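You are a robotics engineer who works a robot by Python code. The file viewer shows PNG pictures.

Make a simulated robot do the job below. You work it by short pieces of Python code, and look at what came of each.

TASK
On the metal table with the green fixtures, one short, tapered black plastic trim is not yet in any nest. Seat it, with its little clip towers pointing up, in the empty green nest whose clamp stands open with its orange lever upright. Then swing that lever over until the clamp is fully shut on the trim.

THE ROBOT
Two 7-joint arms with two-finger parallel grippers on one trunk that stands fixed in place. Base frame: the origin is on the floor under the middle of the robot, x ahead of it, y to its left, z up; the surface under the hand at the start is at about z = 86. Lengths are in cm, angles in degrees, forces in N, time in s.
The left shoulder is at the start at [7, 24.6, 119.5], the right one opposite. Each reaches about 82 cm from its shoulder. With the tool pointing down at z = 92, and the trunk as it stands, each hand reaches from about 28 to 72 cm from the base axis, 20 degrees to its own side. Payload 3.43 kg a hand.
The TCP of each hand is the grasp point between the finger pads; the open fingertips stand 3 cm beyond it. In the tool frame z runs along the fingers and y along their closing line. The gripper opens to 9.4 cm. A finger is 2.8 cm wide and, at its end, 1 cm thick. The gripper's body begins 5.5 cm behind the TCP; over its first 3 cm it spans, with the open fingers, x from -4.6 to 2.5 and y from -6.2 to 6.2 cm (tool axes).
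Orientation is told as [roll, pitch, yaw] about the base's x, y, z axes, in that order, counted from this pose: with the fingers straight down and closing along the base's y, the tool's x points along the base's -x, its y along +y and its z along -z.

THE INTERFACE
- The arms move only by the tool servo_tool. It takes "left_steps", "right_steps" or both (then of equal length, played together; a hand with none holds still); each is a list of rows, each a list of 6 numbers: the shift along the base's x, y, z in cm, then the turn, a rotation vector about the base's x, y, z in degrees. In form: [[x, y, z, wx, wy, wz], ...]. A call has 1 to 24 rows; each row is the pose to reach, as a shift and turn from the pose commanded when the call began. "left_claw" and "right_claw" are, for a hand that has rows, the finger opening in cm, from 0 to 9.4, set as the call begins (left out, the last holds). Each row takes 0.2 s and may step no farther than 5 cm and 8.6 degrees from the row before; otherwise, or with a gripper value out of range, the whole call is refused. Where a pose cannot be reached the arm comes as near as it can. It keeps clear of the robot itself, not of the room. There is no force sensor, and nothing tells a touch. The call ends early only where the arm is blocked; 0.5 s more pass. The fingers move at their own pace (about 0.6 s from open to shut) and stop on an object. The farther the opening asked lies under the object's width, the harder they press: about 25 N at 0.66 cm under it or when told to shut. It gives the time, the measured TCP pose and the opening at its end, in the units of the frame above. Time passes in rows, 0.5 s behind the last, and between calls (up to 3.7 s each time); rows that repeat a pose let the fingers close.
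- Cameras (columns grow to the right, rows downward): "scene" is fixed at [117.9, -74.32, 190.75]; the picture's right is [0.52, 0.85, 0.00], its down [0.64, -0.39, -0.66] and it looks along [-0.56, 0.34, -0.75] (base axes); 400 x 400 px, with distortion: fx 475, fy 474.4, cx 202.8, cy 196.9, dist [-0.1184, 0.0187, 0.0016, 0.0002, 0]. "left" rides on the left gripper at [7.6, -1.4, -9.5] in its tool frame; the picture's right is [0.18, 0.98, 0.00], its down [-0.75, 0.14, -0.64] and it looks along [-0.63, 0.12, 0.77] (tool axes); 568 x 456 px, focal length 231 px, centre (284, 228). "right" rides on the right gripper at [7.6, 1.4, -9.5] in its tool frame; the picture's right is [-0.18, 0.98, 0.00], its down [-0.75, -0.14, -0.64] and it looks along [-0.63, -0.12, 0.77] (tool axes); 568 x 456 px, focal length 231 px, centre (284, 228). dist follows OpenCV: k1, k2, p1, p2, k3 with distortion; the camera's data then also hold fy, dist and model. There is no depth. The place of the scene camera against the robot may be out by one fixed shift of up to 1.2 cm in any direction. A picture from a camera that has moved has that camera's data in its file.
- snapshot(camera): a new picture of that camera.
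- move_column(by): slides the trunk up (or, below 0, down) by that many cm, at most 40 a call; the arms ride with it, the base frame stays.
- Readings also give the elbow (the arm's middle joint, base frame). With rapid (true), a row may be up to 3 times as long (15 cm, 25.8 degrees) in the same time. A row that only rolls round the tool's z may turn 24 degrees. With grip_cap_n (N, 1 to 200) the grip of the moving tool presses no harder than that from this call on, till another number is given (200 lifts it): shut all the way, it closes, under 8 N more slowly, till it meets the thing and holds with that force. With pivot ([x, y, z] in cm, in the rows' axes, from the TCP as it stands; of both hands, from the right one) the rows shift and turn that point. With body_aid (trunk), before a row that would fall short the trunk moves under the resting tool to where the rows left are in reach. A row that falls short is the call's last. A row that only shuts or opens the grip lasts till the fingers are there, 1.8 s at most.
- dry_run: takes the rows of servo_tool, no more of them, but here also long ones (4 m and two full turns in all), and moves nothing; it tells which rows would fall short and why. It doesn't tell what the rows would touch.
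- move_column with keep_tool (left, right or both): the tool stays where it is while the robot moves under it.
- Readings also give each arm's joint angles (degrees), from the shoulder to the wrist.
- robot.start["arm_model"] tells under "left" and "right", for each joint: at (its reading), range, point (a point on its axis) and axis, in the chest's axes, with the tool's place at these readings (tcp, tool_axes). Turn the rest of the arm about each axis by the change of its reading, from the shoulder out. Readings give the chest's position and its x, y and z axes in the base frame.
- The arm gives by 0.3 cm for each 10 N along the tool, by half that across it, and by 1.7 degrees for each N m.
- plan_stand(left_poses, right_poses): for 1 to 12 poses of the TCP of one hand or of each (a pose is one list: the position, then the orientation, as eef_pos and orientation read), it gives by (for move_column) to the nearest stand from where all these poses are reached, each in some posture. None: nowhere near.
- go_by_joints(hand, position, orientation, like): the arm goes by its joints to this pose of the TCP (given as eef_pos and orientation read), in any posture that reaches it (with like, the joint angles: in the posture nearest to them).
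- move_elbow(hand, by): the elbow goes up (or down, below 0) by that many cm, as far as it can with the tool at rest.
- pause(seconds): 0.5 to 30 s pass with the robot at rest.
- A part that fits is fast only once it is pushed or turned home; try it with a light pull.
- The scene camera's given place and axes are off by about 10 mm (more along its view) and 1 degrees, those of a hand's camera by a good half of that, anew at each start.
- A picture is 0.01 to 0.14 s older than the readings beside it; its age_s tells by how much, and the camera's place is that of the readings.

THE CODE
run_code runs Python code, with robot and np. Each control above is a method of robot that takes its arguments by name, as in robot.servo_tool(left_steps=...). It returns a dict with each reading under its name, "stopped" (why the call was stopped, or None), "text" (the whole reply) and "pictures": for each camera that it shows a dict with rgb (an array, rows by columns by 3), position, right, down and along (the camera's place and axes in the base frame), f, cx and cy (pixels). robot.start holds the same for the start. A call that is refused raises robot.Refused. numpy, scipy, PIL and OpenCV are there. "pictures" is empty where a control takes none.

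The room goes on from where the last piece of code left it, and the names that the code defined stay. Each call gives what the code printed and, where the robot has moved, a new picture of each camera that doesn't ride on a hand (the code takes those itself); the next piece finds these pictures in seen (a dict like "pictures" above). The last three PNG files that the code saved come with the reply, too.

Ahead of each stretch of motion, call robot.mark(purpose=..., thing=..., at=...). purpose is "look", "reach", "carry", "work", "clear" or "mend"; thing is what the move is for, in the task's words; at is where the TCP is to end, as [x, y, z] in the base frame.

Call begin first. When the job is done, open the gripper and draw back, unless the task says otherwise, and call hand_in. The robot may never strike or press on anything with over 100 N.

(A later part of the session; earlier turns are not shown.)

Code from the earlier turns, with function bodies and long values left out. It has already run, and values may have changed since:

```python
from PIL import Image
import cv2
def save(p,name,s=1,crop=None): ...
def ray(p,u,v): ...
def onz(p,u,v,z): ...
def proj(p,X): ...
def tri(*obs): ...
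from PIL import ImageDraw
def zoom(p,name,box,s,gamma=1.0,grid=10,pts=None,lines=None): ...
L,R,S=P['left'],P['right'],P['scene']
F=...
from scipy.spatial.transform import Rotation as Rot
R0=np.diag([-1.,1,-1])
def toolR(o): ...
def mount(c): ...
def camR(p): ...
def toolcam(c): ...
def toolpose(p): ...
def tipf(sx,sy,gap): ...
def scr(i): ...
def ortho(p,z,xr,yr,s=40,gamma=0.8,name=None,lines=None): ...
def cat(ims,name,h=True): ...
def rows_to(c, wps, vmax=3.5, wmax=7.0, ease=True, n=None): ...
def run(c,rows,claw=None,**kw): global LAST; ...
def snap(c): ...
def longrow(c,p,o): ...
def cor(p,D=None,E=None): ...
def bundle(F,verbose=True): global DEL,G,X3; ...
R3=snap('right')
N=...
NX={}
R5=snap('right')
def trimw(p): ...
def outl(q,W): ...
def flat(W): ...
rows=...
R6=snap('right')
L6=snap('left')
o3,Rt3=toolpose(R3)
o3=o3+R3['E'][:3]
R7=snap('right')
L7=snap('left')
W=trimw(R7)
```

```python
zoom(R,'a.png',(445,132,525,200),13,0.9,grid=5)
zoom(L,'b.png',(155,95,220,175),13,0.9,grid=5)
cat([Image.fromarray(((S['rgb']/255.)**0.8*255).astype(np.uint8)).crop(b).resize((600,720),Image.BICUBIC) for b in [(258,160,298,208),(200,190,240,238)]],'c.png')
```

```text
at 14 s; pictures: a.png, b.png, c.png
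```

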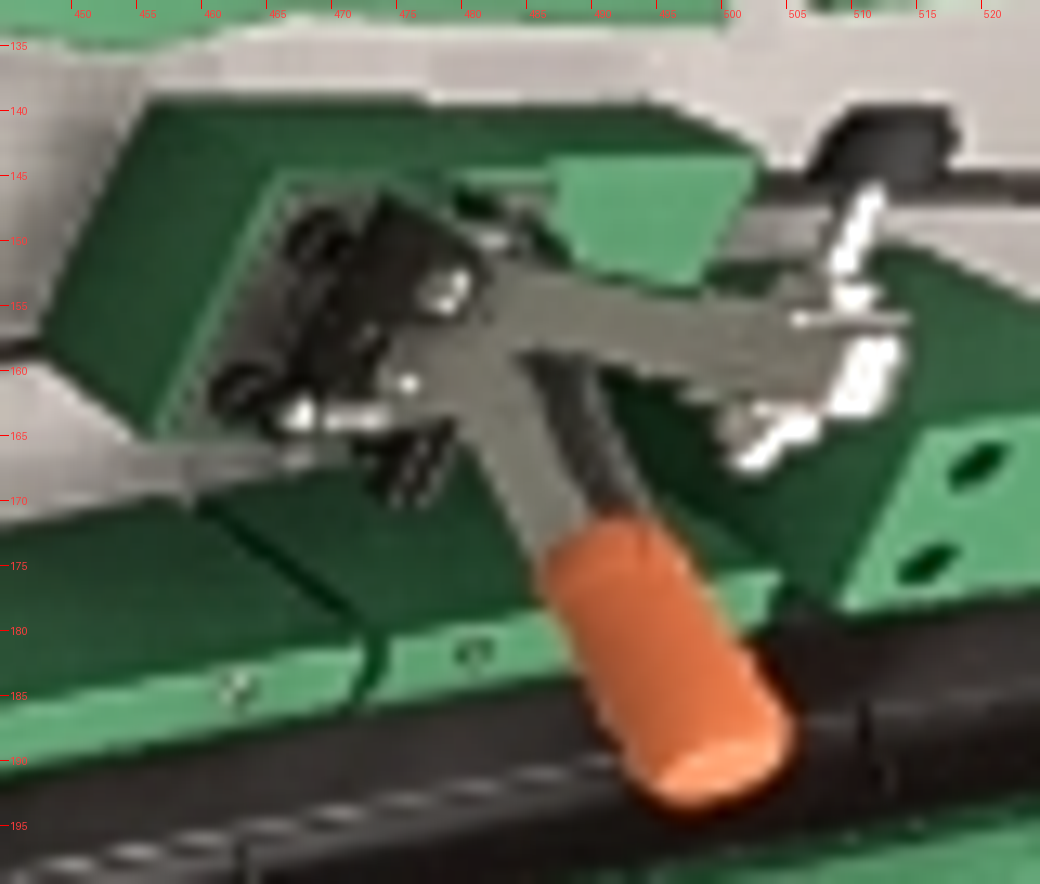

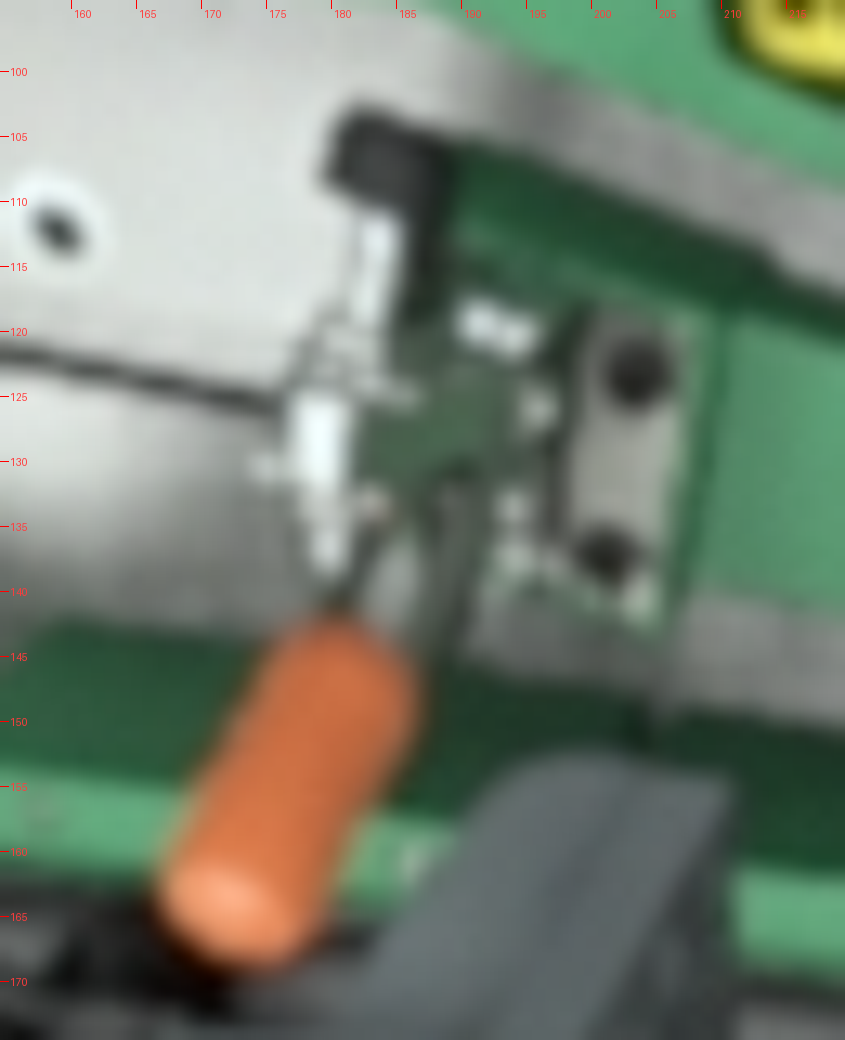

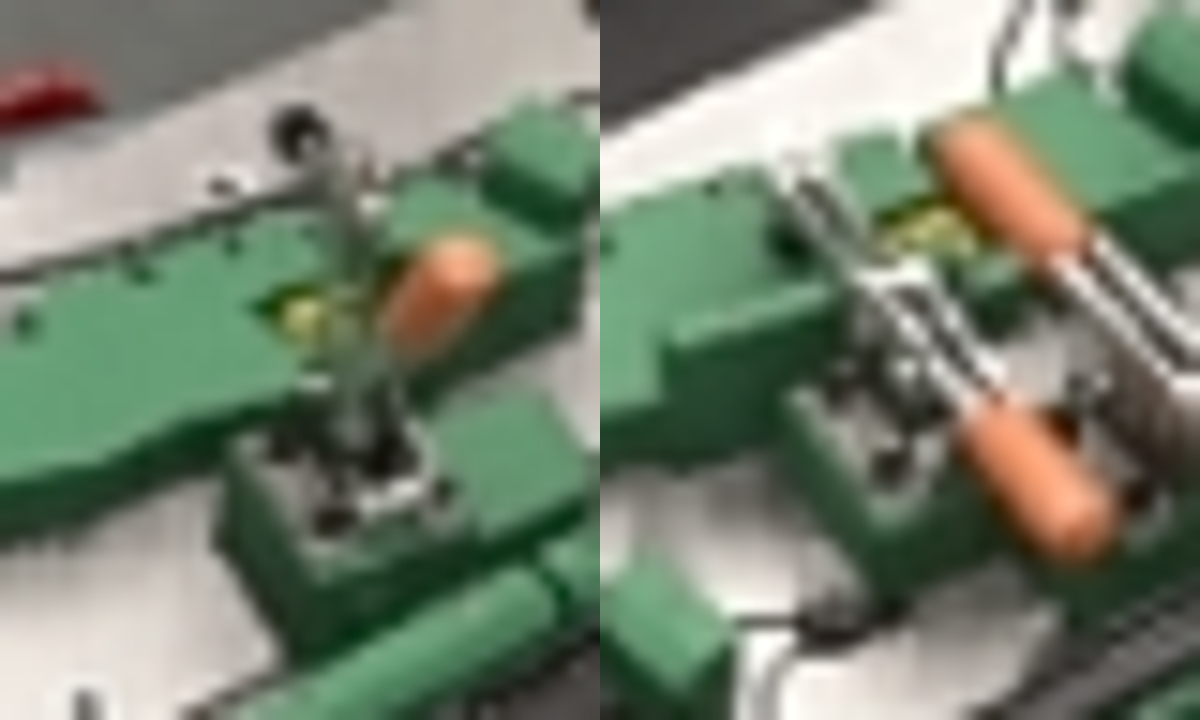

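```python
cR,cL,cS,cR5=[cor(p) for p in (R,L,S,R5)]
def onplane(q,u,v,p0,n):
    o,d=ray(q,u,v); return o+d*((p0-o)@n)/(d@n)
zb=88.87
sc=[onz(cR,469,149.7,zb),onz(cR,463.3,161.5,zb),onz(cL,203.3,123,zb),onz(cL,201,137.3,zb)]
print('target screws',np.round(sc,2), tri((cR,469,149.7),(cS,276.7,189.7)),tri((cR,463.3,161.5),(cS,279.5,194.3)),tri((cL,201,137.3),(cS,287,192.3)))
ns_=[onz(cR5,131,70.5,zb),onz(cR5,105,82.2,zb),onz(cR5,155,109.3,zb),onz(cR5,131.5,119.7,zb)]
print('nb screws',np.round(ns_,2))
def frame(sc):
    sc=np.array(sc); c=sc.mean(0); a=sc[1]-sc[0]+sc[3]-sc[2]; a/=np.linalg.norm(a); n=np.array([-a[1],a[0],0]); print('frame',c.round(2),np.degrees(np.arctan2(a[1],a[0]))); return c,a,n
ct,at,nt=frame(sc); cn,an,nn=frame(ns_)
loc=lambda X,c,a,n: np.array([(X-c)@a,(X-c)@n,X[2]]).round(2)
print('TARGET')
for k,ob in {'tip':[(cL,173.3,164.5),(cR,499.3,189.5),(cS,288,177.5)],'hbase':[(cL,181,147),(cR,490.5,174.5),(cS,284.5,182)],'pad':[(cL,184,106),(cR,512.8,142.5),(cS,277.3,168.3)],'armtop':[(cL,179,128),(cR,512,160)],'bolt_end':[(cL,179.7,138),(cR,502,166.5)]}.items():
    X,e=tri(*ob); print(k,X.round(2),loc(X,ct,at,nt),e)
for k,(u,v) in {'pinA':(479,154),'pinB':(476,161),'pinC':(467.7,163.5),'pinD':(482.5,150)}.items(): print(k,loc(onplane(cR,u,v,ct-nt*0.7,nt),ct,at,nt))
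for k,(u,v) in {'pinA':(196,126),'pinB':(194,133.5),'pinC':(194,137),'pinD':(194,120)}.items(): print(k,loc(onplane(cL,u,v,ct+nt*0.7,nt),ct,at,nt))
print('NEIGHBOUR')
for k,ob in {'tip':[(cL,36,137),(cR,355,204),(cS,231.5,225.5),(cR5,34,139)],'hbase':[(cL,28.5,113),(cR,355.7,188),(cR5,75.5,119),(cS,225.5,217.5)],'bolt':[(cR5,177,73.7),(cR,358,144.5)],'pin1':[(cR5,122.7,83.3),(cR,352,168)],'pin2':[(cR5,138.5,107.2),(cR,361,168)]}.items():
    X,e=tri(*ob); print(k,X.round(2),loc(X,cn,an,nn),e)
# side views rectified to each clamp's plane
def side(q,c,a,n,off=0,s=50,g=0.8):
    us=np.arange(-7,10,1/s); zs=np.arange(99,86,-1/s); U,Z=np.meshgrid(us,zs)
    X=np.array([c[0],c[1],0])+n*off+U[...,None]*a+Z[...,None]*np.array([0,0,1.])
    uv=proj(q,X.reshape(-1,3)).reshape(*U.shape,2).astype(np.float32)
    im=Image.fromarray(((cv2.remap(q['rgb'],uv[...,0],uv[...,1],cv2.INTER_CUBIC)/255.)**g*255).astype(np.uint8)); d=ImageDraw.Draw(im)
    for u in range(-7,10):
        d.text(((u+7)*s,2),str(u),fill=(255,0,0))
        for z in range(86,100): d.ellipse([(u+7)*s-1,(99-z)*s-1,(u+7)*s+1,(99-z)*s+1],fill=(255,0,0))
    for z in range(86,100): d.text((2,(99-z)*s),str(z),fill=(255,0,0))
    return im
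cat([side(cR,ct,at,nt,-0.45),side(cL,cn,an,nn,0.45)],'a.png',False)
```

```text
target screws [[ 54.85  -9.95  88.87]
 [ 56.87 -10.26  88.87]
 [ 55.16  -8.21  88.87]
 [ 57.22  -8.62  88.87]] (array([ 54.68466716, -10.15132735,  89.21017824]), [0.04, 0.04]) (array([ 56.57104125, -10.61624194,  89.40233441]), [0.02, 0.02]) (array([57.04439646, -8.39991092, 89.44405501]), [0.08, 0.08])
nb screws [[ 53.37 -29.87  88.87]
 [ 55.4  -30.02  88.87]
 [ 53.55 -27.54  88.87]
 [ 55.56 -27.64  88.87]]
frame [56.03 -9.26 88.87] -9.951125410550771
frame [ 54.47 -28.77  88.87] -3.691804731232671
TARGET
tip [57.72 -9.73 97.01] [ 1.75 -0.17 97.01] [0.1, 0.03, 0.11]
hbase [56.7  -9.62 94.27] [ 0.72 -0.24 94.27] [0.05, 0.12, 0.15]
pad [51.82 -8.62 94.65] [-4.26 -0.1  94.65] [0.05, 0.03, 0.03]
armtop [53.74 -8.91 96.04] [-2.310e+00 -5.000e-02  9.604e+01] [0.01, 0.01]
bolt_end [55.08 -9.2  95.31] [-0.94 -0.11 95.31] [0.09, 0.09]
pinA [-1.16 -0.7  91.01]
pinB [-7.000e-02 -7.000e-01  9.116e+01]
pinC [ 0.95 -0.7  89.82]
pinD [-1.89 -0.7  91.25]
pinA [-1.49  0.7  91.89]
pinB [-0.7   0.7  92.44]
pinC [-0.15  0.7  92.24]
pinD [-2.63  0.7  93.17]
NEIGHBOUR
tip [ 60.03 -29.15  91.81] [ 5.570e+00 -2.000e-02  9.181e+01] [0.1, 0.12, 0.11, 0.06]
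hbase [ 56.96 -28.95  91.5 ] [ 2.50e+00 -2.00e-02  9.15e+01] [0.06, 0.09, 0.06, 0.1]
bolt [ 49.86 -28.51  90.98] [-4.620e+00 -4.000e-02  9.098e+01] [0.12, 0.12]
pin1 [ 53.57 -29.35  90.51] [-0.86 -0.64 90.51] [0.13, 0.13]
pin2 [ 53.62 -27.98  90.76] [-0.9   0.73 90.76] [0.22, 0.22]
at 14 s; pictures: a.png
```

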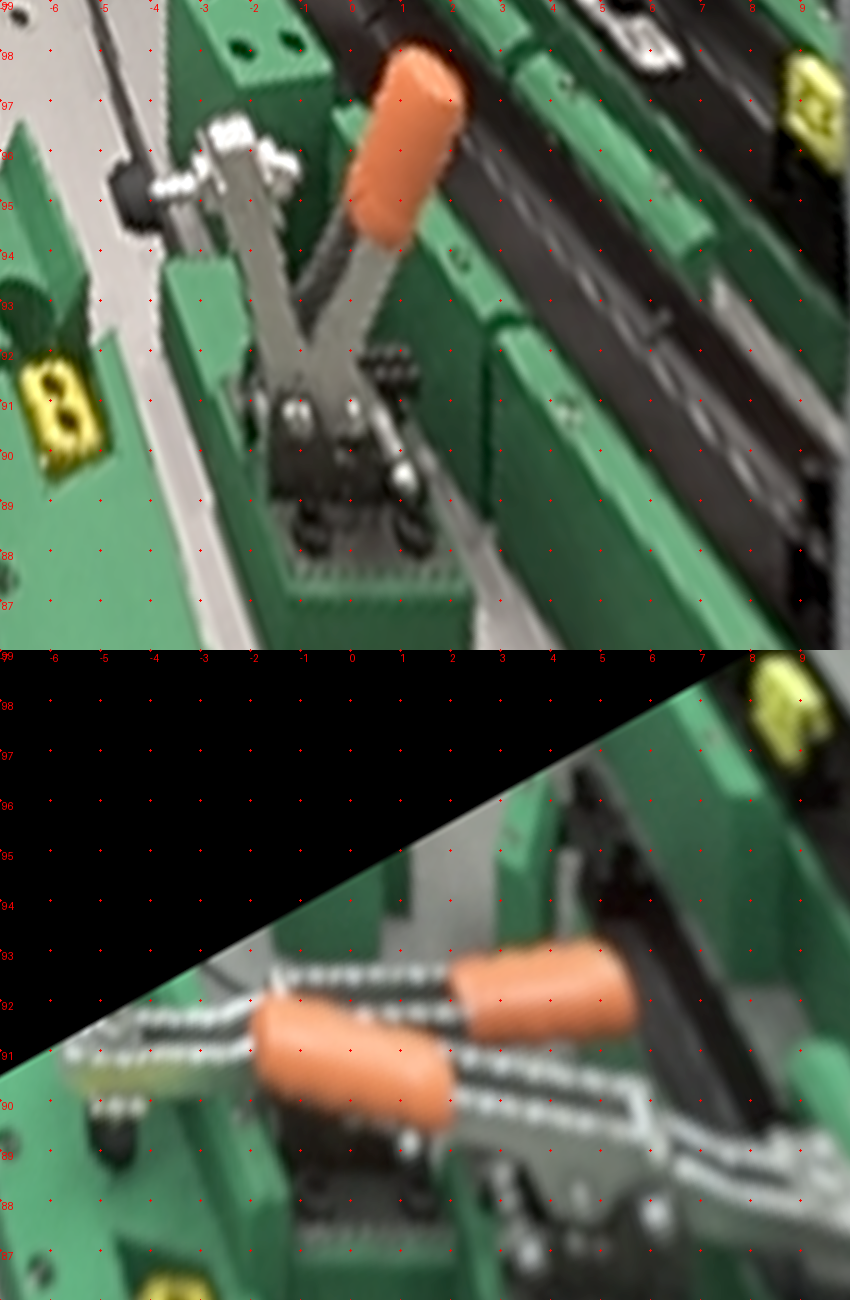

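```python
robot.mark(purpose='clear',thing='short tapered black trim',at=[50.6,-14.4,99.5])
rows=[[0,0,0,0,0,0]]*3+rows_to('right',[([50.17,-14.58,95.5],toolR([0,0,78.4])),([50.6,-14.4,99.5],toolR([0,0,79]))],vmax=2.0)
r=run('right',rows,claw=3.6)
R8=snap('right'); L8=snap('left')
W7=W
zoom(L8,'a.png',(100,30,280,130),6,0.6,lines=outl(cor(L),W7),grid=10)
zoom(R8,'b.png',(200,60,370,300),5,0.6,lines=outl(cor(R8),W7))
save(R8,'c.png',2)
```

```text
stopped None pos [50.65, -14.24, 99.44] ori [0.1, -0.2, 79.0] gap 3.58 cmd [ 50.6 -14.4  99.5] elbow [30.43, -39.5, 128.3] J [113.1, 35.8, 60.1, 99.8, 82.0, 85.2, 132.7]
snap right [ 50.52 -14.34  99.34] [ 0.12 -0.16 78.97]
snap left [ 51.32   2.61 112.57] [ 0.01  0.01 -0.05]
at 16 s; pictures: scene, a.png, b.png, c.png
```

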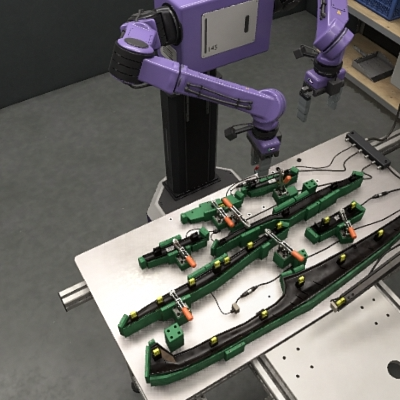

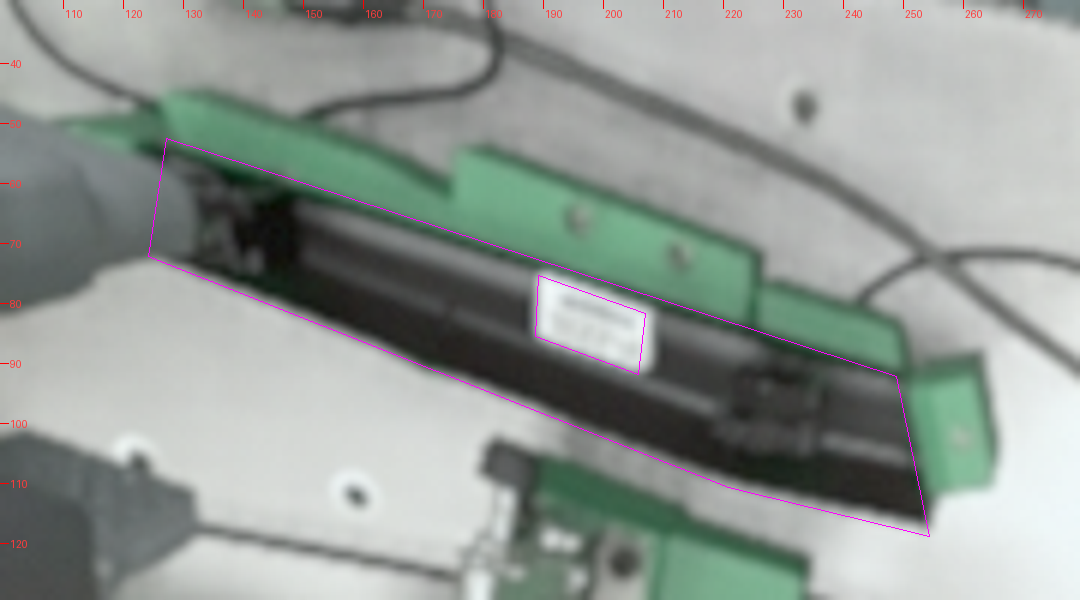

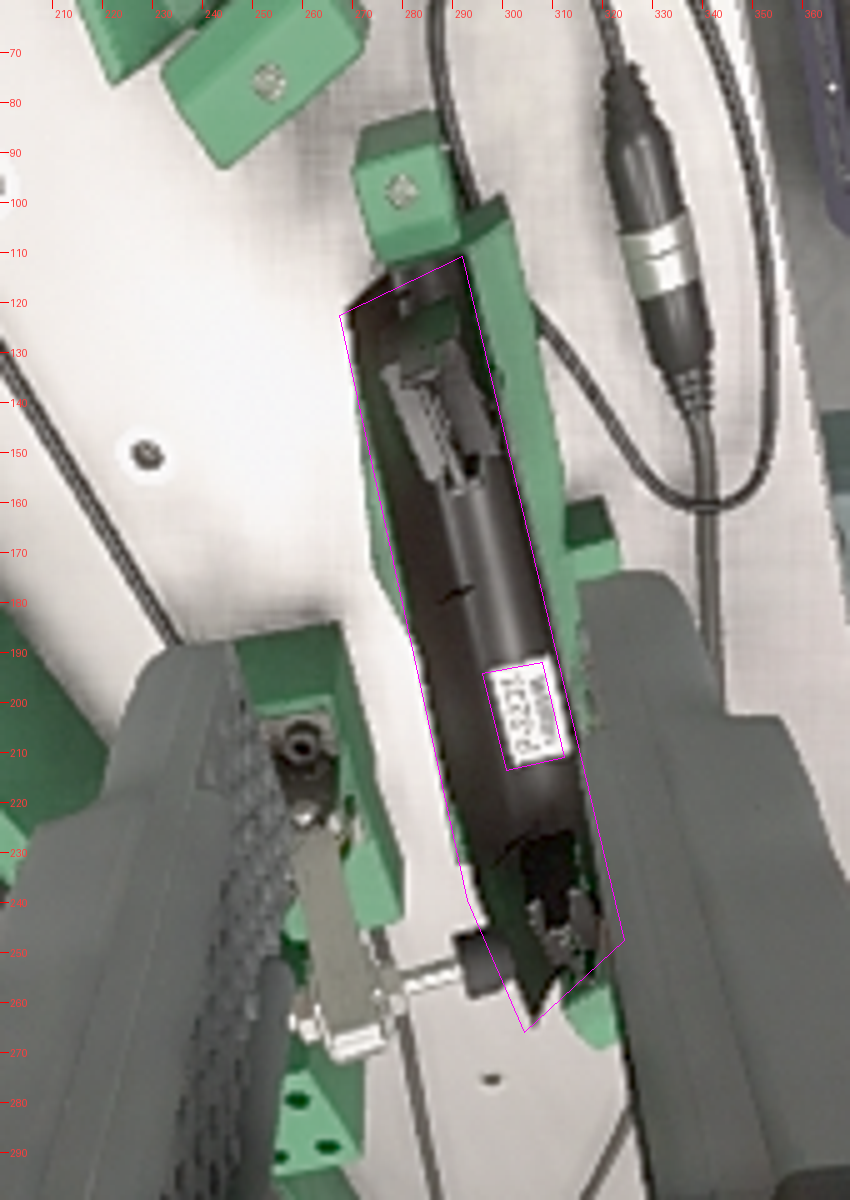

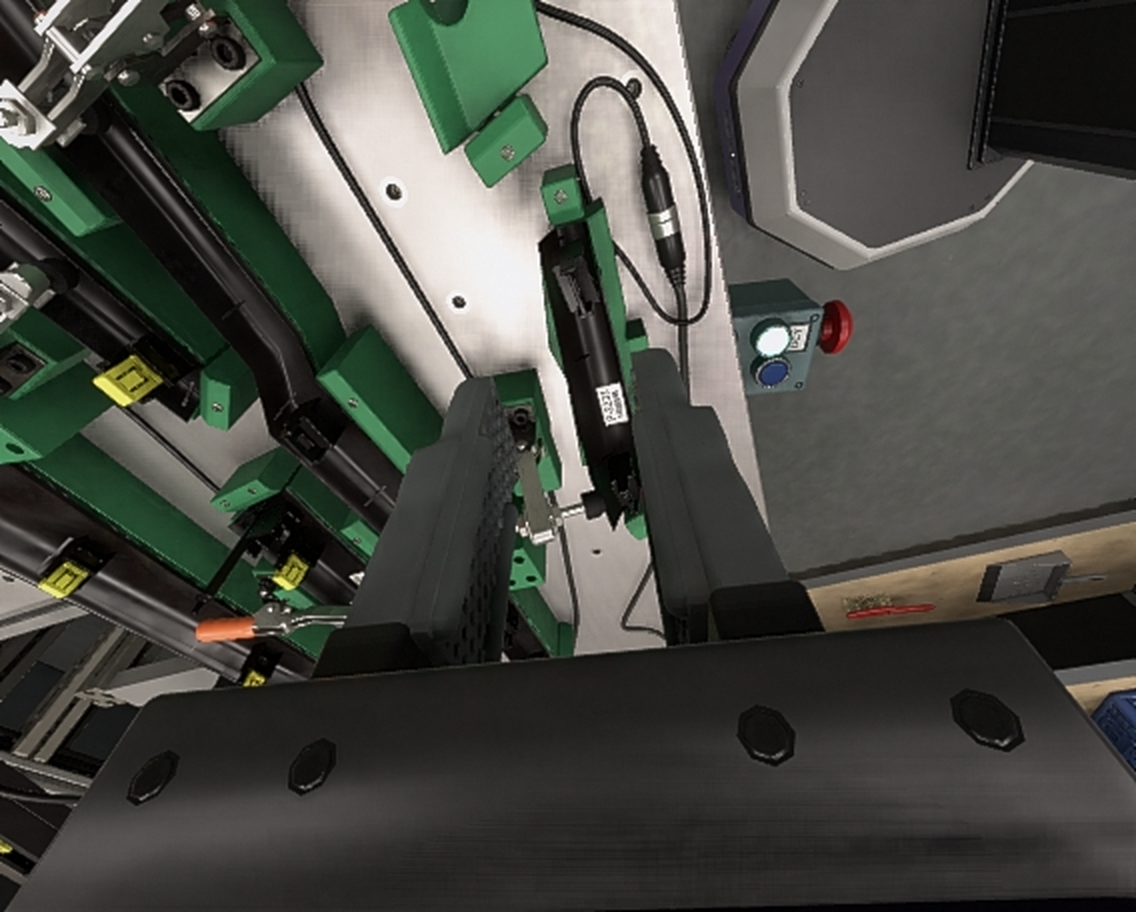

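```python
zb=89.35
sc=[onz(cR,469,149.7,zb),onz(cR,463.3,161.5,zb),onz(cL,203.3,123,zb),onz(cL,201,137.3,zb)]
print(np.round(sc,2), onz(cor(R8),259.7,208.5,zb), tri((cR,469,149.7),(cor(R8),259.7,208.5)))
ct,at,nt=frame(sc)
for k,ob in {'tip':[(cL,173.3,164.5),(cR,499.3,189.5),(cS,288,177.5)],'hbase':[(cL,181,147),(cR,490.5,174.5),(cS,284.5,182)],'pad':[(cL,184,106),(cR,512.8,142.5),(cS,277.3,168.3)],'armtop':[(cL,179,128),(cR,512,160),(cor(R8),271,268)],'bolt_end':[(cL,179.7,138),(cR,502,166.5)]}.items():
    X,e=tri(*ob); print(k,X.round(2),loc(X,ct,at,nt),e)
Rp=Rot.from_rotvec(np.radians(6)*at).as_matrix()@toolR([0,0,80])
def tipat(a,z,n=-0.1):
    Pt=np.array([ct[0],ct[1],z])+a*at+n*nt
    return (Pt-3*Rp[:,2],Rp)
pre=tipat(-0.6,97.5)
print(pre[0], Rot.from_matrix(Rp@R0.T).as_euler('xyz',degrees=True))
rows=rows_to('right',[([52,-13.3,101.0],Rot.from_rotvec(np.radians(2)*at).as_matrix()@toolR([0,0,79.3])),tipat(-1.6,98.1,-0.8),pre],vmax=1.8)
print(len(rows),robot.dry_run(right_steps=rows+[longrow('right',tipat(3.8,92.3)[0],Rot.from_matrix(Rp@R0.T).as_euler('xyz',degrees=True))])['text'])
```

```text
[[ 54.6  -10.3   89.35]
 [ 56.6  -10.61  89.35]
 [ 55.    -8.08  89.35]
 [ 57.03  -8.48  89.35]] [ 54.55564179 -10.28812349  89.35      ] (array([ 54.50493923, -10.4059771 ,  89.51600233]), [0.02, 0.02])
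frame [55.81 -9.37 89.35] -9.950214610134955
tip [57.72 -9.73 97.01] [ 1.950e+00 -2.000e-02  9.701e+01] [0.1, 0.03, 0.11]
hbase [56.7  -9.62 94.27] [ 9.200e-01 -9.000e-02  9.427e+01] [0.05, 0.12, 0.15]
pad [51.82 -8.62 94.65] [-4.060e+00  5.000e-02  9.465e+01] [0.05, 0.03, 0.03]
armtop [53.74 -8.94 95.94] [-2.110e+00  7.000e-02  9.594e+01] [0.05, 0.09, 0.11]
bolt_end [55.08 -9.2  95.31] [-7.400e-01  4.000e-02  9.531e+01] [0.09, 0.09]
[ 55.14356478  -9.67034127 100.48356569] [ 5.23265466e-03 -5.99999773e+00  7.99997258e+01]
5 every row is in reach
at 16 s; pictures: scene
```

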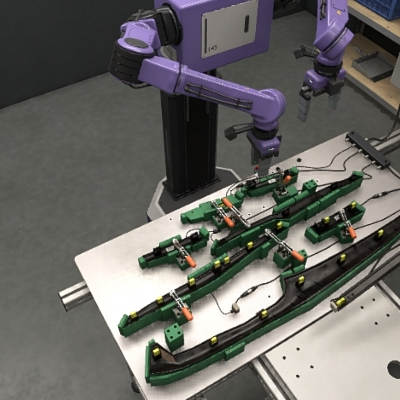

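```python
robot.mark(purpose='reach',thing='orange lever',at=[float(x) for x in pre[0]])
rows=rows_to('right',[([52,-13.3,101.0],Rot.from_rotvec(np.radians(2)*at).as_matrix()@toolR([0,0,79.3])),tipat(-1.6,98.1,-0.8),pre],vmax=1.4)
r=run('right',rows,claw=0.0)
R9=snap('right'); L9=snap('left')
save(R9,'a.png',2); save(L9,'b.png',2)
q=cor(R9)
side(q,ct,at,nt,0.0,s=60).save('c.png')
```

```text
stopped None pos [55.22, -9.49, 100.33] ori [0.1, -6.0, 80.0] gap 0.01 cmd [ 55.14  -9.67 100.48] elbow [32.73, -35.72, 126.88] J [108.3, 27.8, 65.0, 86.4, 86.7, 83.3, 127.9]
snap right [ 55.23  -9.58 100.23] [ 0.22 -5.94 79.91]
snap left [ 51.3    2.6  112.57] [ 0.02 -0.   -0.06]
at 18 s; pictures: scene, a.png, b.png, c.png
```

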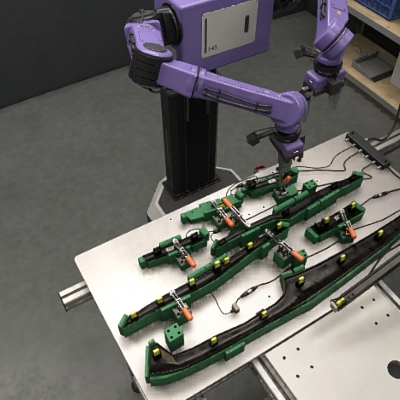

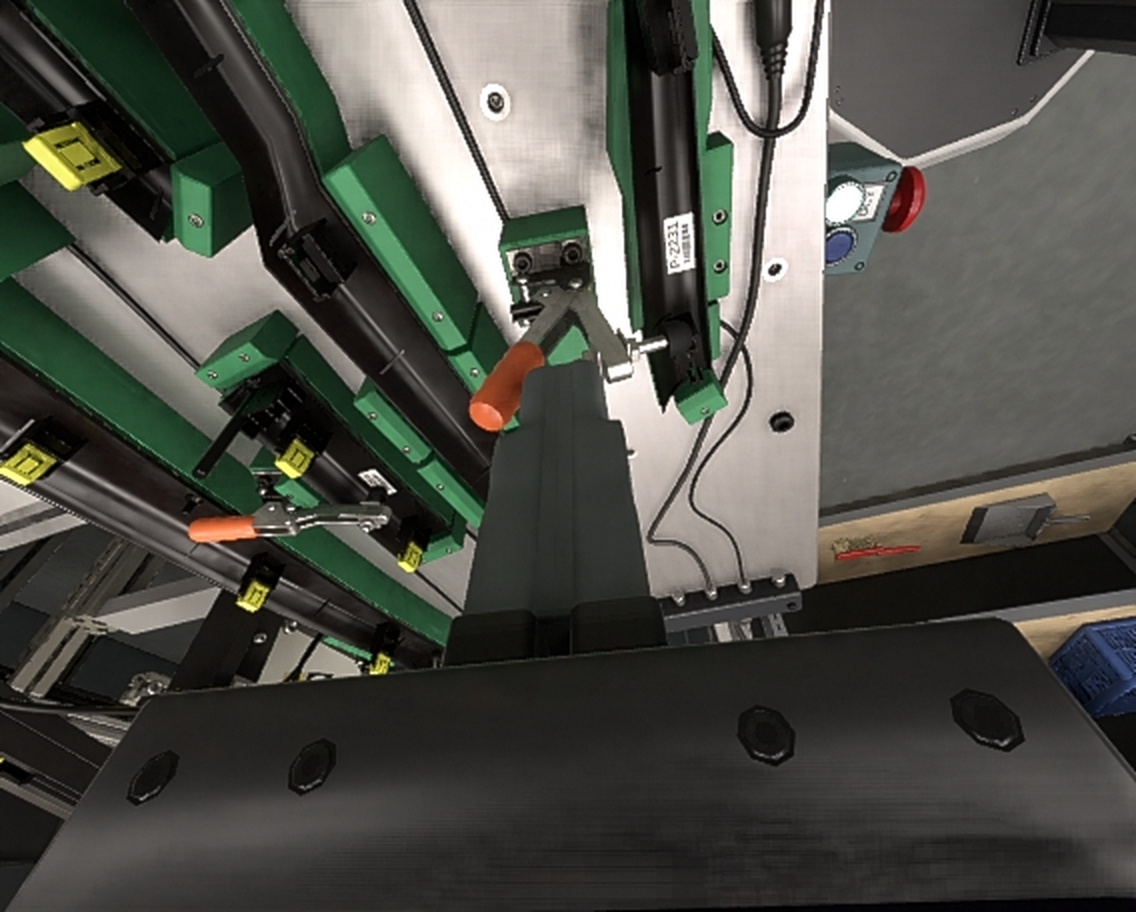

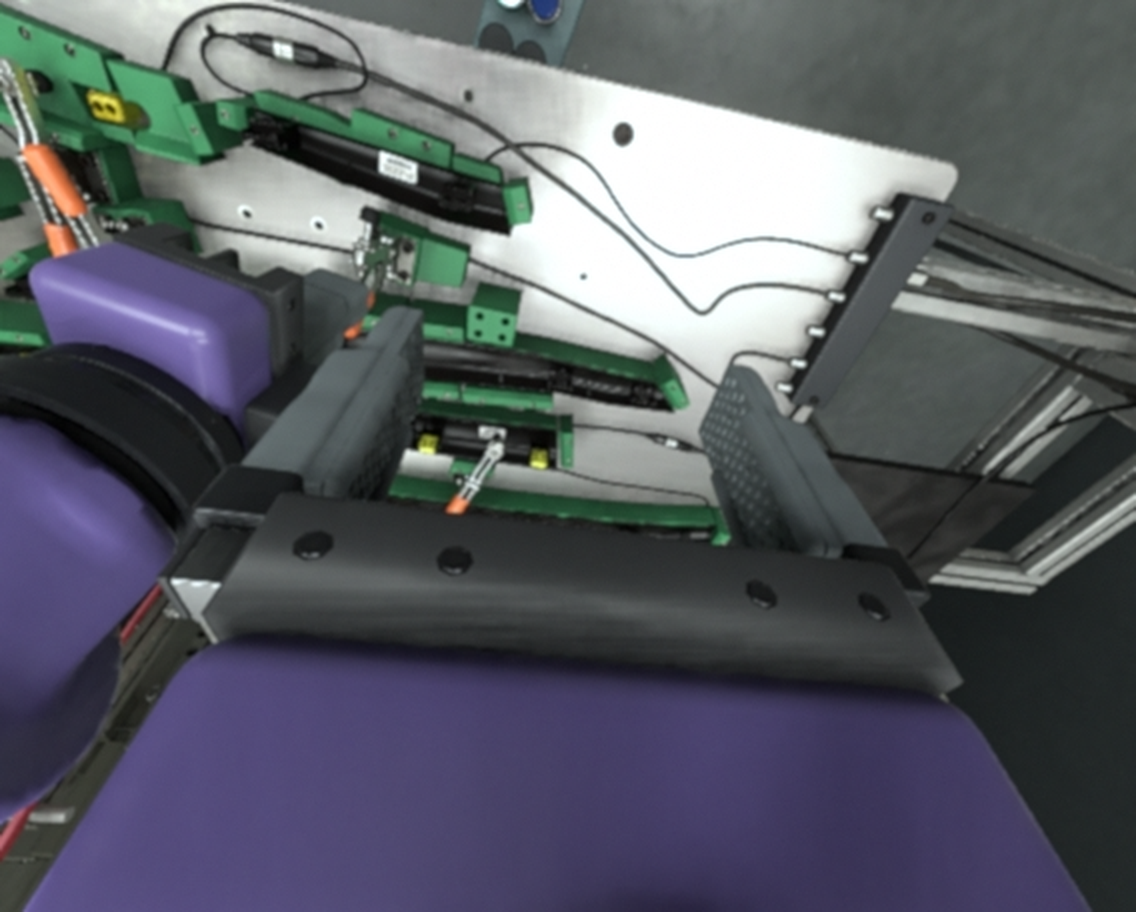

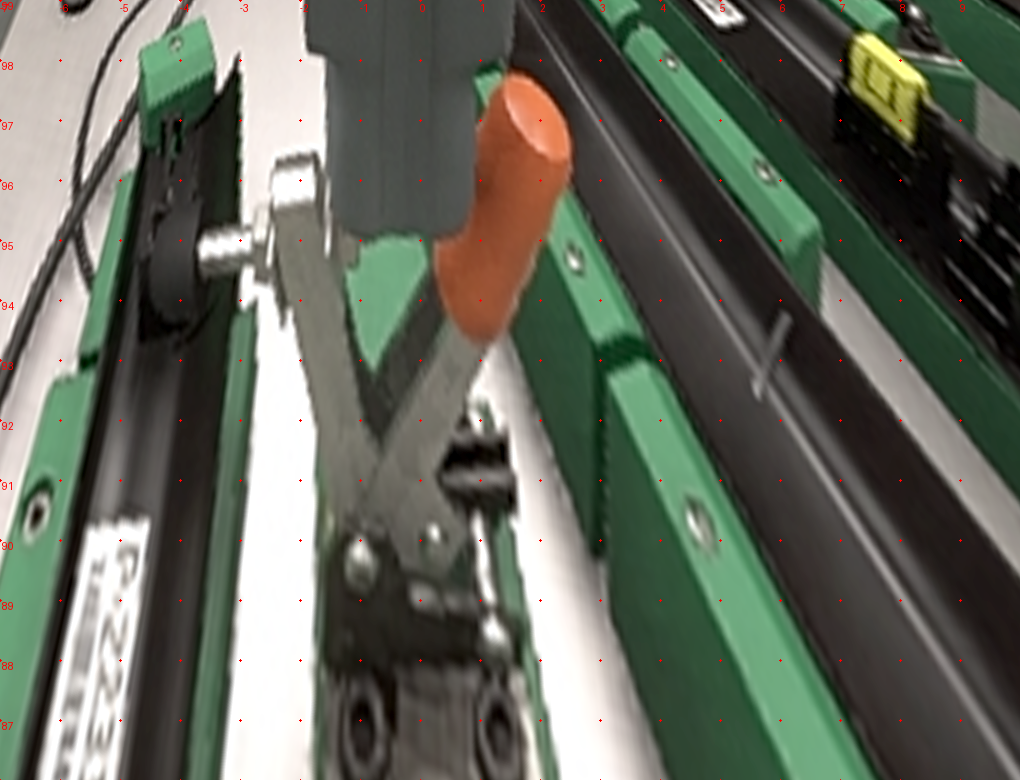

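```python
B=np.array([0.2,91.3])
def push(phi,r):
    e=B+r*np.array([np.cos(np.radians(phi)),np.sin(np.radians(phi))])
    return tipat(e[0]-0.95-0.05,e[1]+0.17,-0.2)
wps=[push(ph,np.interp(ph,[18,84],[4.95,5.15])) for ph in np.linspace(84,18,12)]
robot.mark(purpose='work',thing='orange lever',at=[float(x) for x in wps[-1][0]])
rows=rows_to('right',wps,vmax=0.6)
print(len(rows),wps[-1][0])
r=run('right',rows)
R10=snap('right'); L10=snap('left')
save(R10,'a.png',2)
zoom(L10,'b.png',(100,30,290,200),5,0.7,lines=outl(cor(L),W7),grid=10)
side(cor(R10),ct,at,nt,0.0,s=60).save('c.png')
```

```text
14 [ 59.56621123 -10.54773851  95.98319981]
stopped None pos [59.42, -10.33, 96.1] ori [0.0, -6.0, 80.0] gap 0.01 cmd [ 59.57 -10.55  95.98] elbow [34.52, -33.25, 123.69] J [101.3, 22.5, 64.3, 72.5, 87.6, 81.1, 120.8]
snap right [ 59.56 -10.51  96.11] [ 0.1  -6.   79.86]
snap left [ 51.24   2.67 112.62] [ 0.   -0.07 -0.07]
at 21 s; pictures: scene, a.png, b.png, c.png
```

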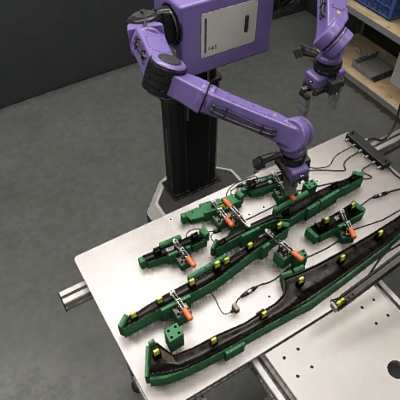

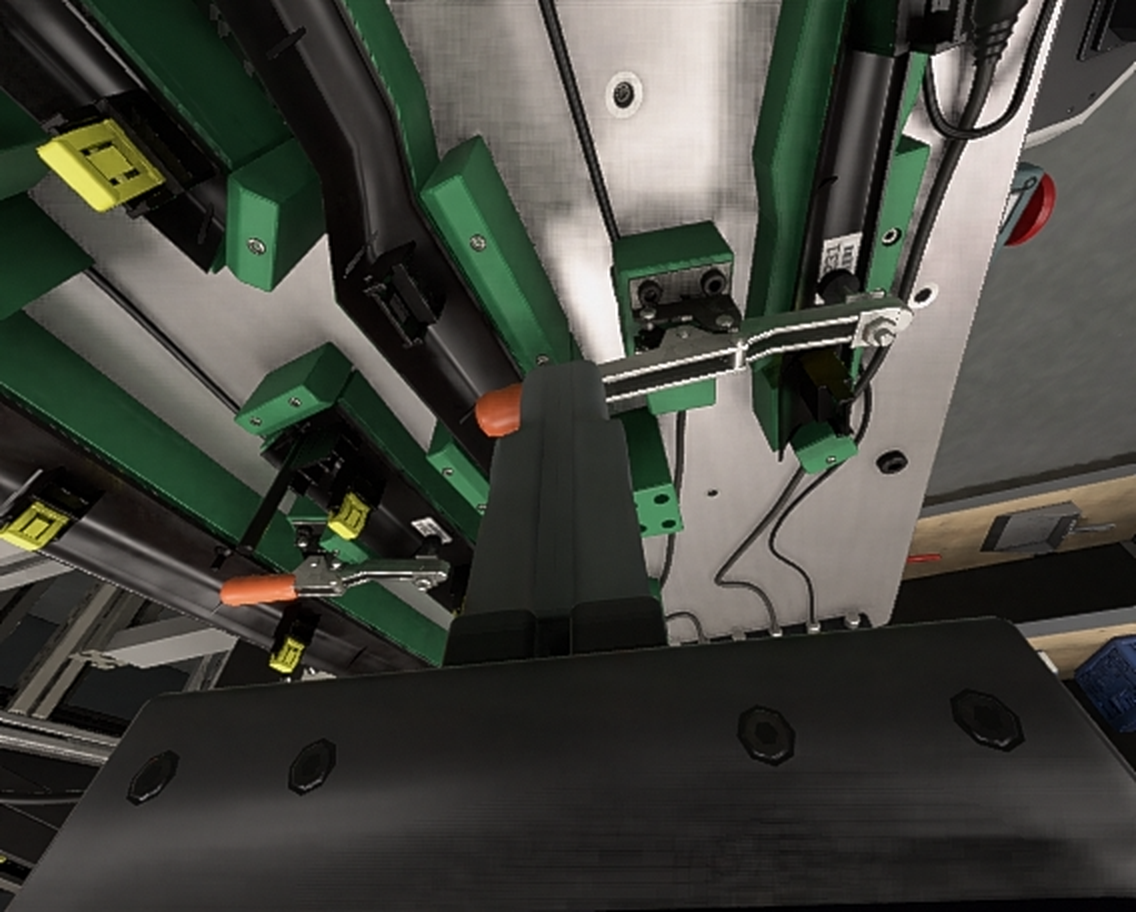

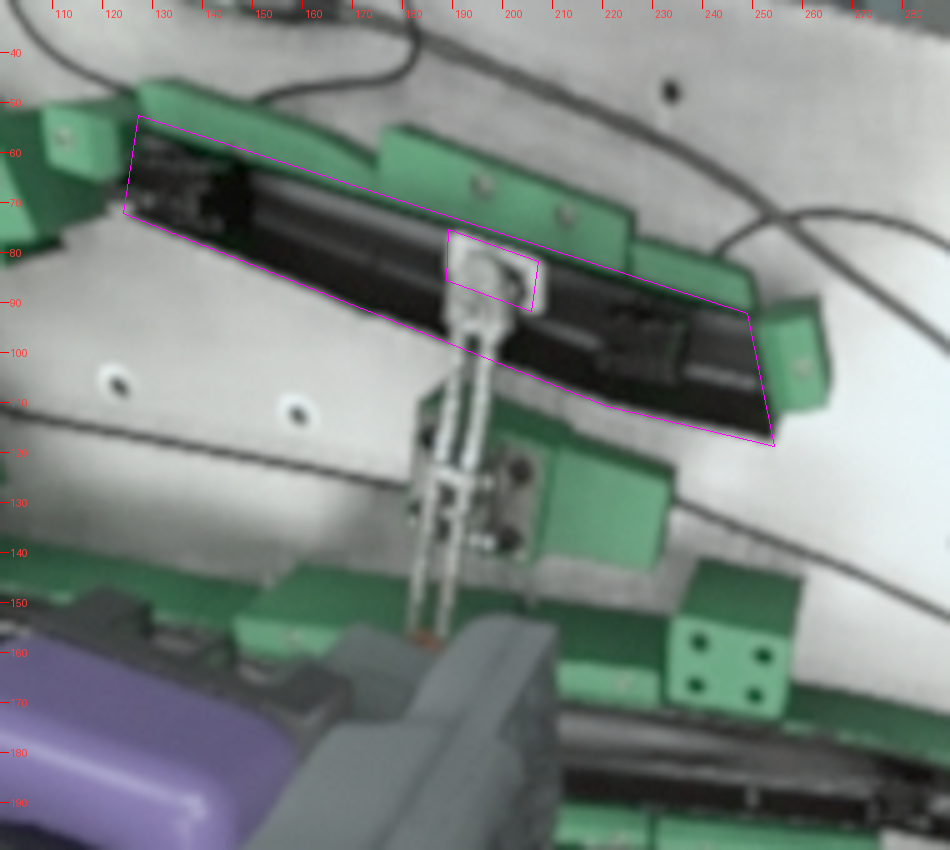

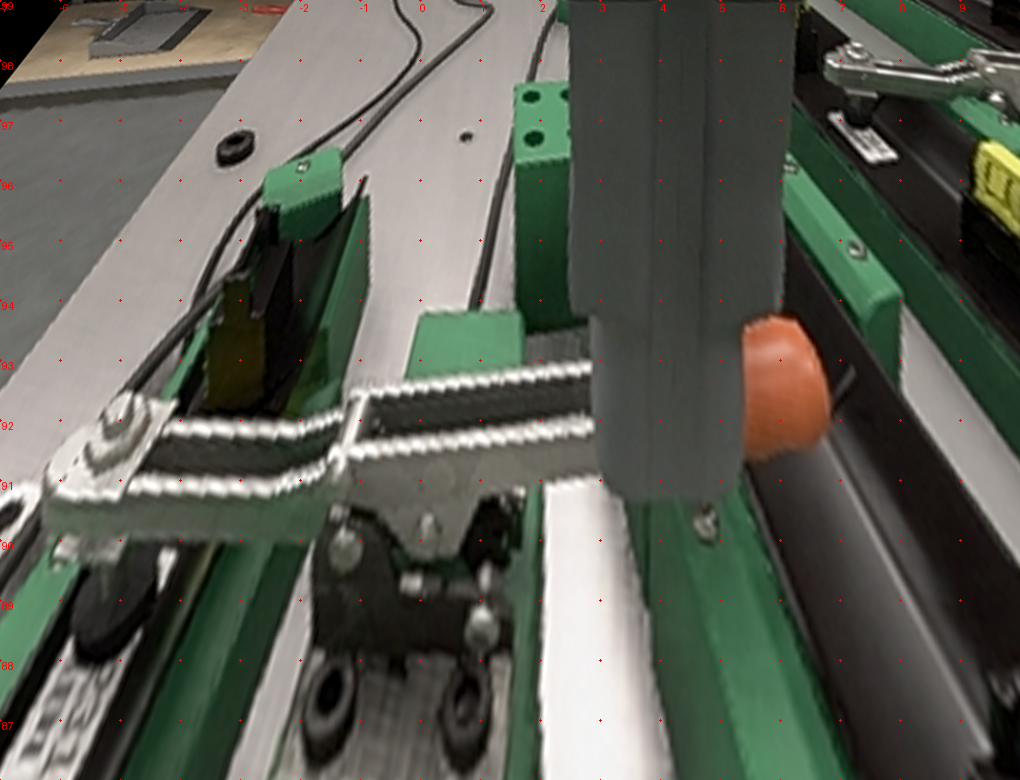

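```python
a=side(cor(R5),cn,an,nn,0.0,s=60); a.save('a.png')
q=cor(R5)
for off,pts in [(-0.36,[(68,113),(117,91)]),(0.36,[(80,127),(128,105)])]:
    X=[loc(onplane(q,u,v,cn+nn*off,nn),cn,an,nn) for u,v in pts]; print(X)
zoom(R10,'b.png',(230,120,470,230),5,0.7)
zoom(R10,'c.png',(100,240,240,320),8,0.7)
```

```text
[array([ 1.51, -0.36, 92.68]), array([-1.58, -0.36, 92.36])]
[array([-5.4729e+02,  3.6000e-01,  7.1582e+02]), array([-0.56,  0.36, 90.65])]
at 21 s; pictures: a.png, b.png, c.png
```

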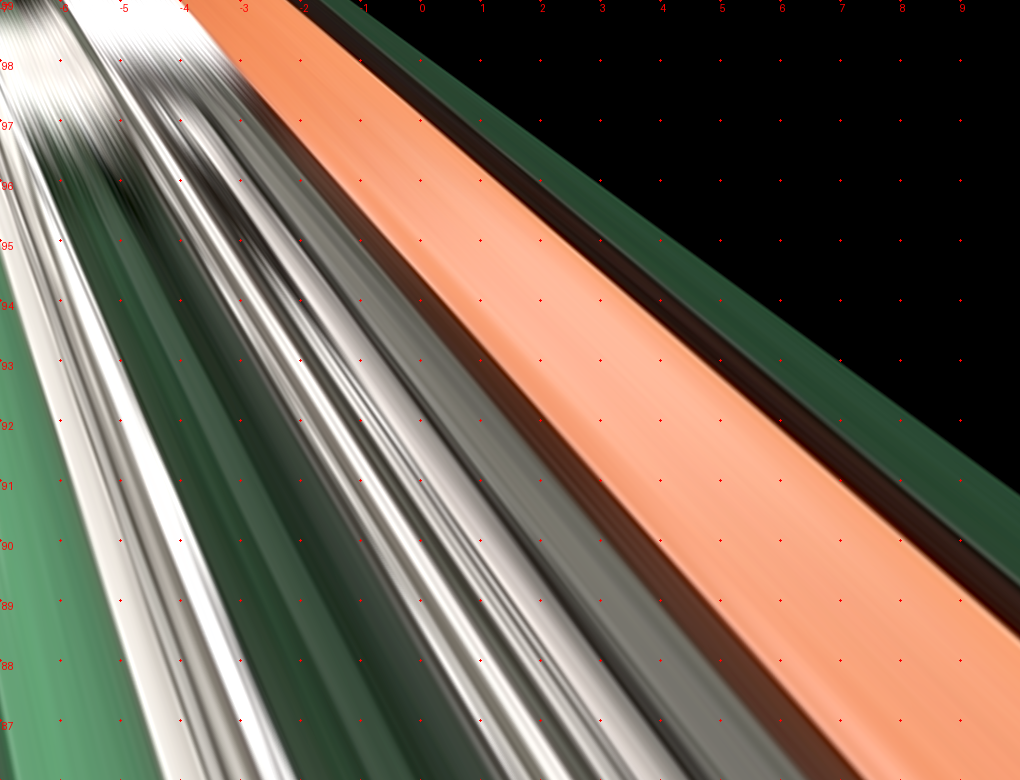

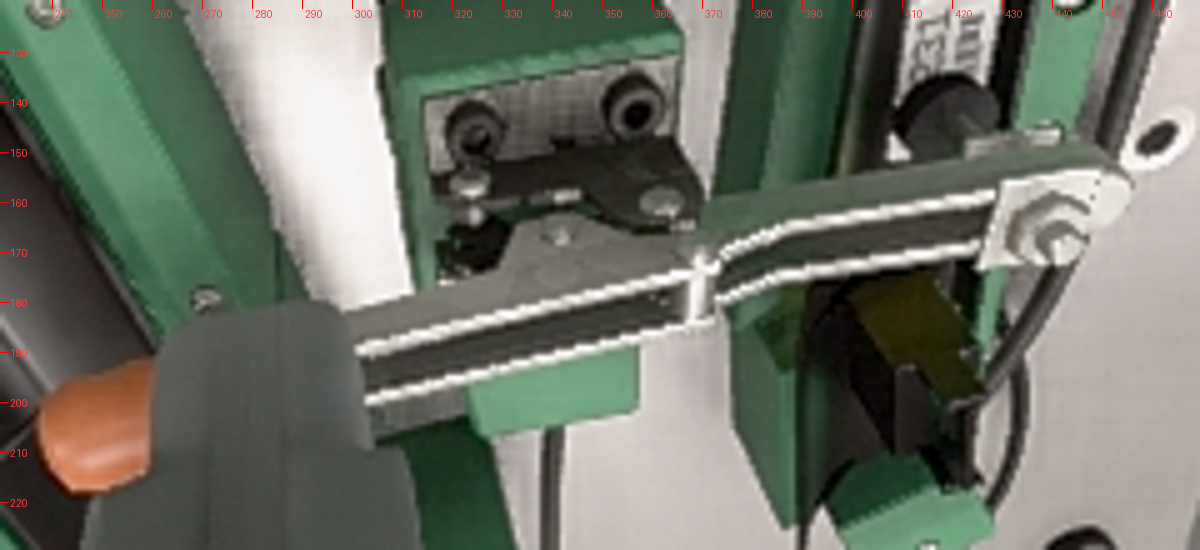

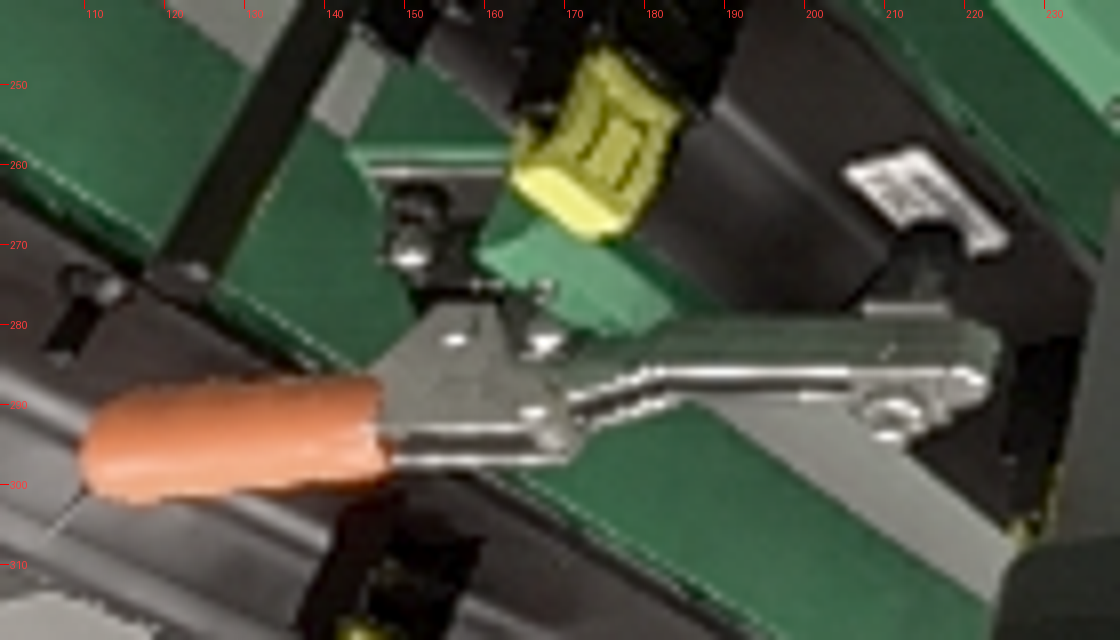

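```python
wps=[push(ph,4.95) for ph in (13,8)]
robot.mark(purpose='work',thing='orange lever',at=[float(x) for x in wps[-1][0]])
r=run('right',rows_to('right',wps,vmax=0.3))
R11=snap('right')
side(cor(R11),ct,at,nt,0.0,s=60).save('c.png')
zoom(R11,'b.png',(230,120,480,240),5,0.7)
```

```text
stopped None pos [59.69, -10.48, 95.58] ori [0.0, -6.1, 80.0] gap 0.01 cmd [ 59.76 -10.58  95.14] elbow [34.64, -33.11, 123.23] J [100.6, 22.4, 64.3, 71.9, 87.5, 80.4, 120.7]
snap right [ 59.66 -10.52  95.54] [-0.1  -6.04 80.03]
at 22 s; pictures: scene, c.png, b.png
```

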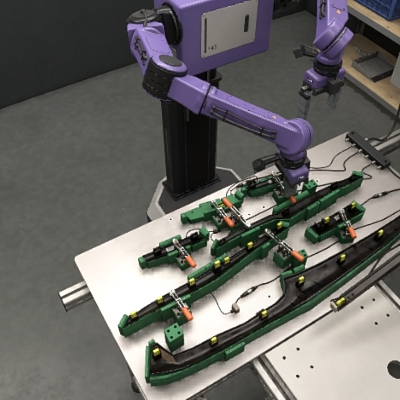

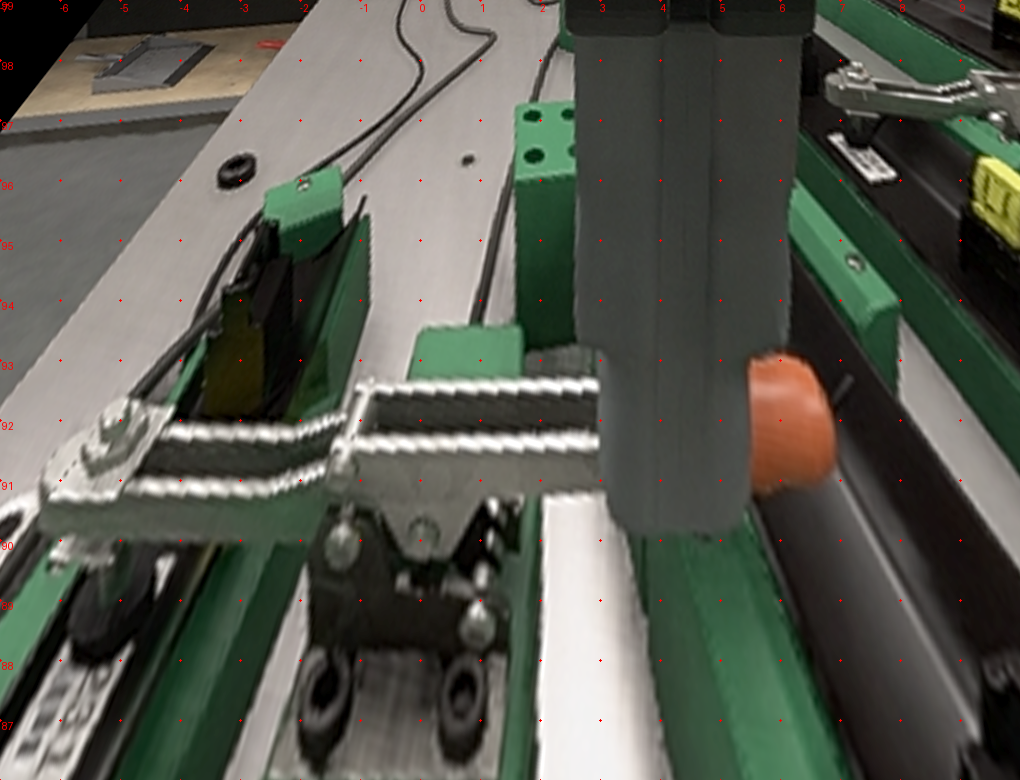

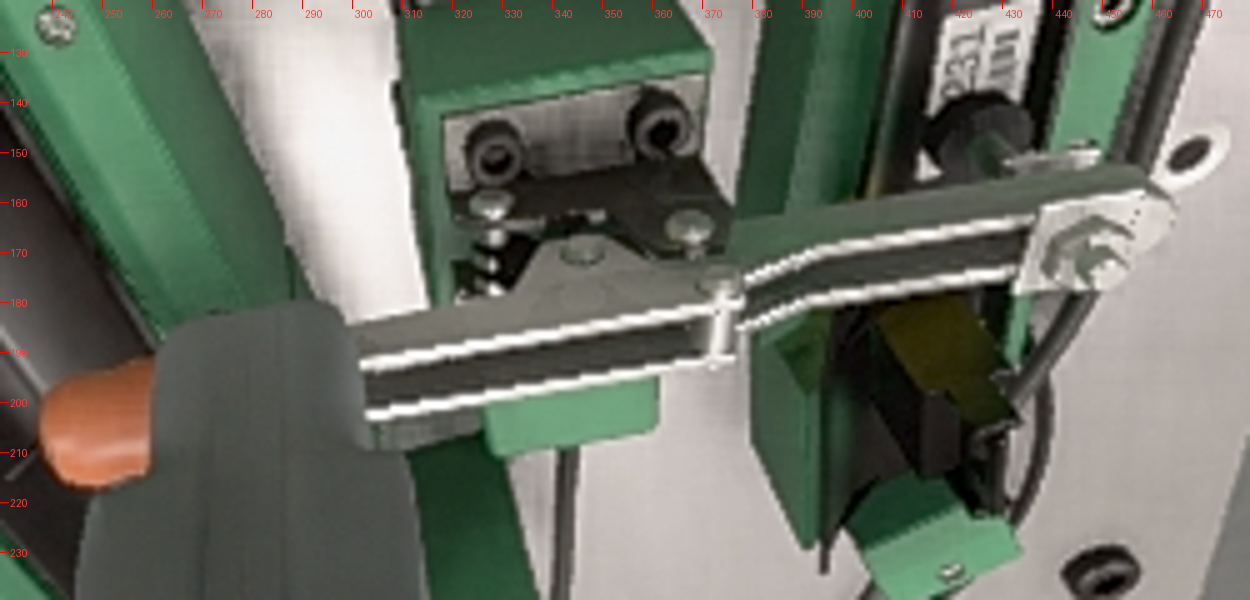

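```python
r=run('right',[[0,0,-0.2,0,0,0],[0,0,-0.4,0,0,0]])
R12=snap('right')
side(cor(R12),ct,at,nt,0.0,s=60).save('c.png')
zoom(R12,'b.png',(230,120,480,240),5,0.7)
```

```text
stopped None pos [59.68, -10.48, 95.56] ori [-0.3, -6.3, 79.9] gap 0.01 cmd [ 59.76 -10.58  94.74] elbow [34.64, -33.11, 123.23] J [100.4, 22.4, 64.4, 71.8, 87.4, 80.2, 120.8]
snap right [ 59.59 -10.58  95.54] [-0.39 -6.17 79.87]
at 23 s; pictures: scene, c.png, b.png
```

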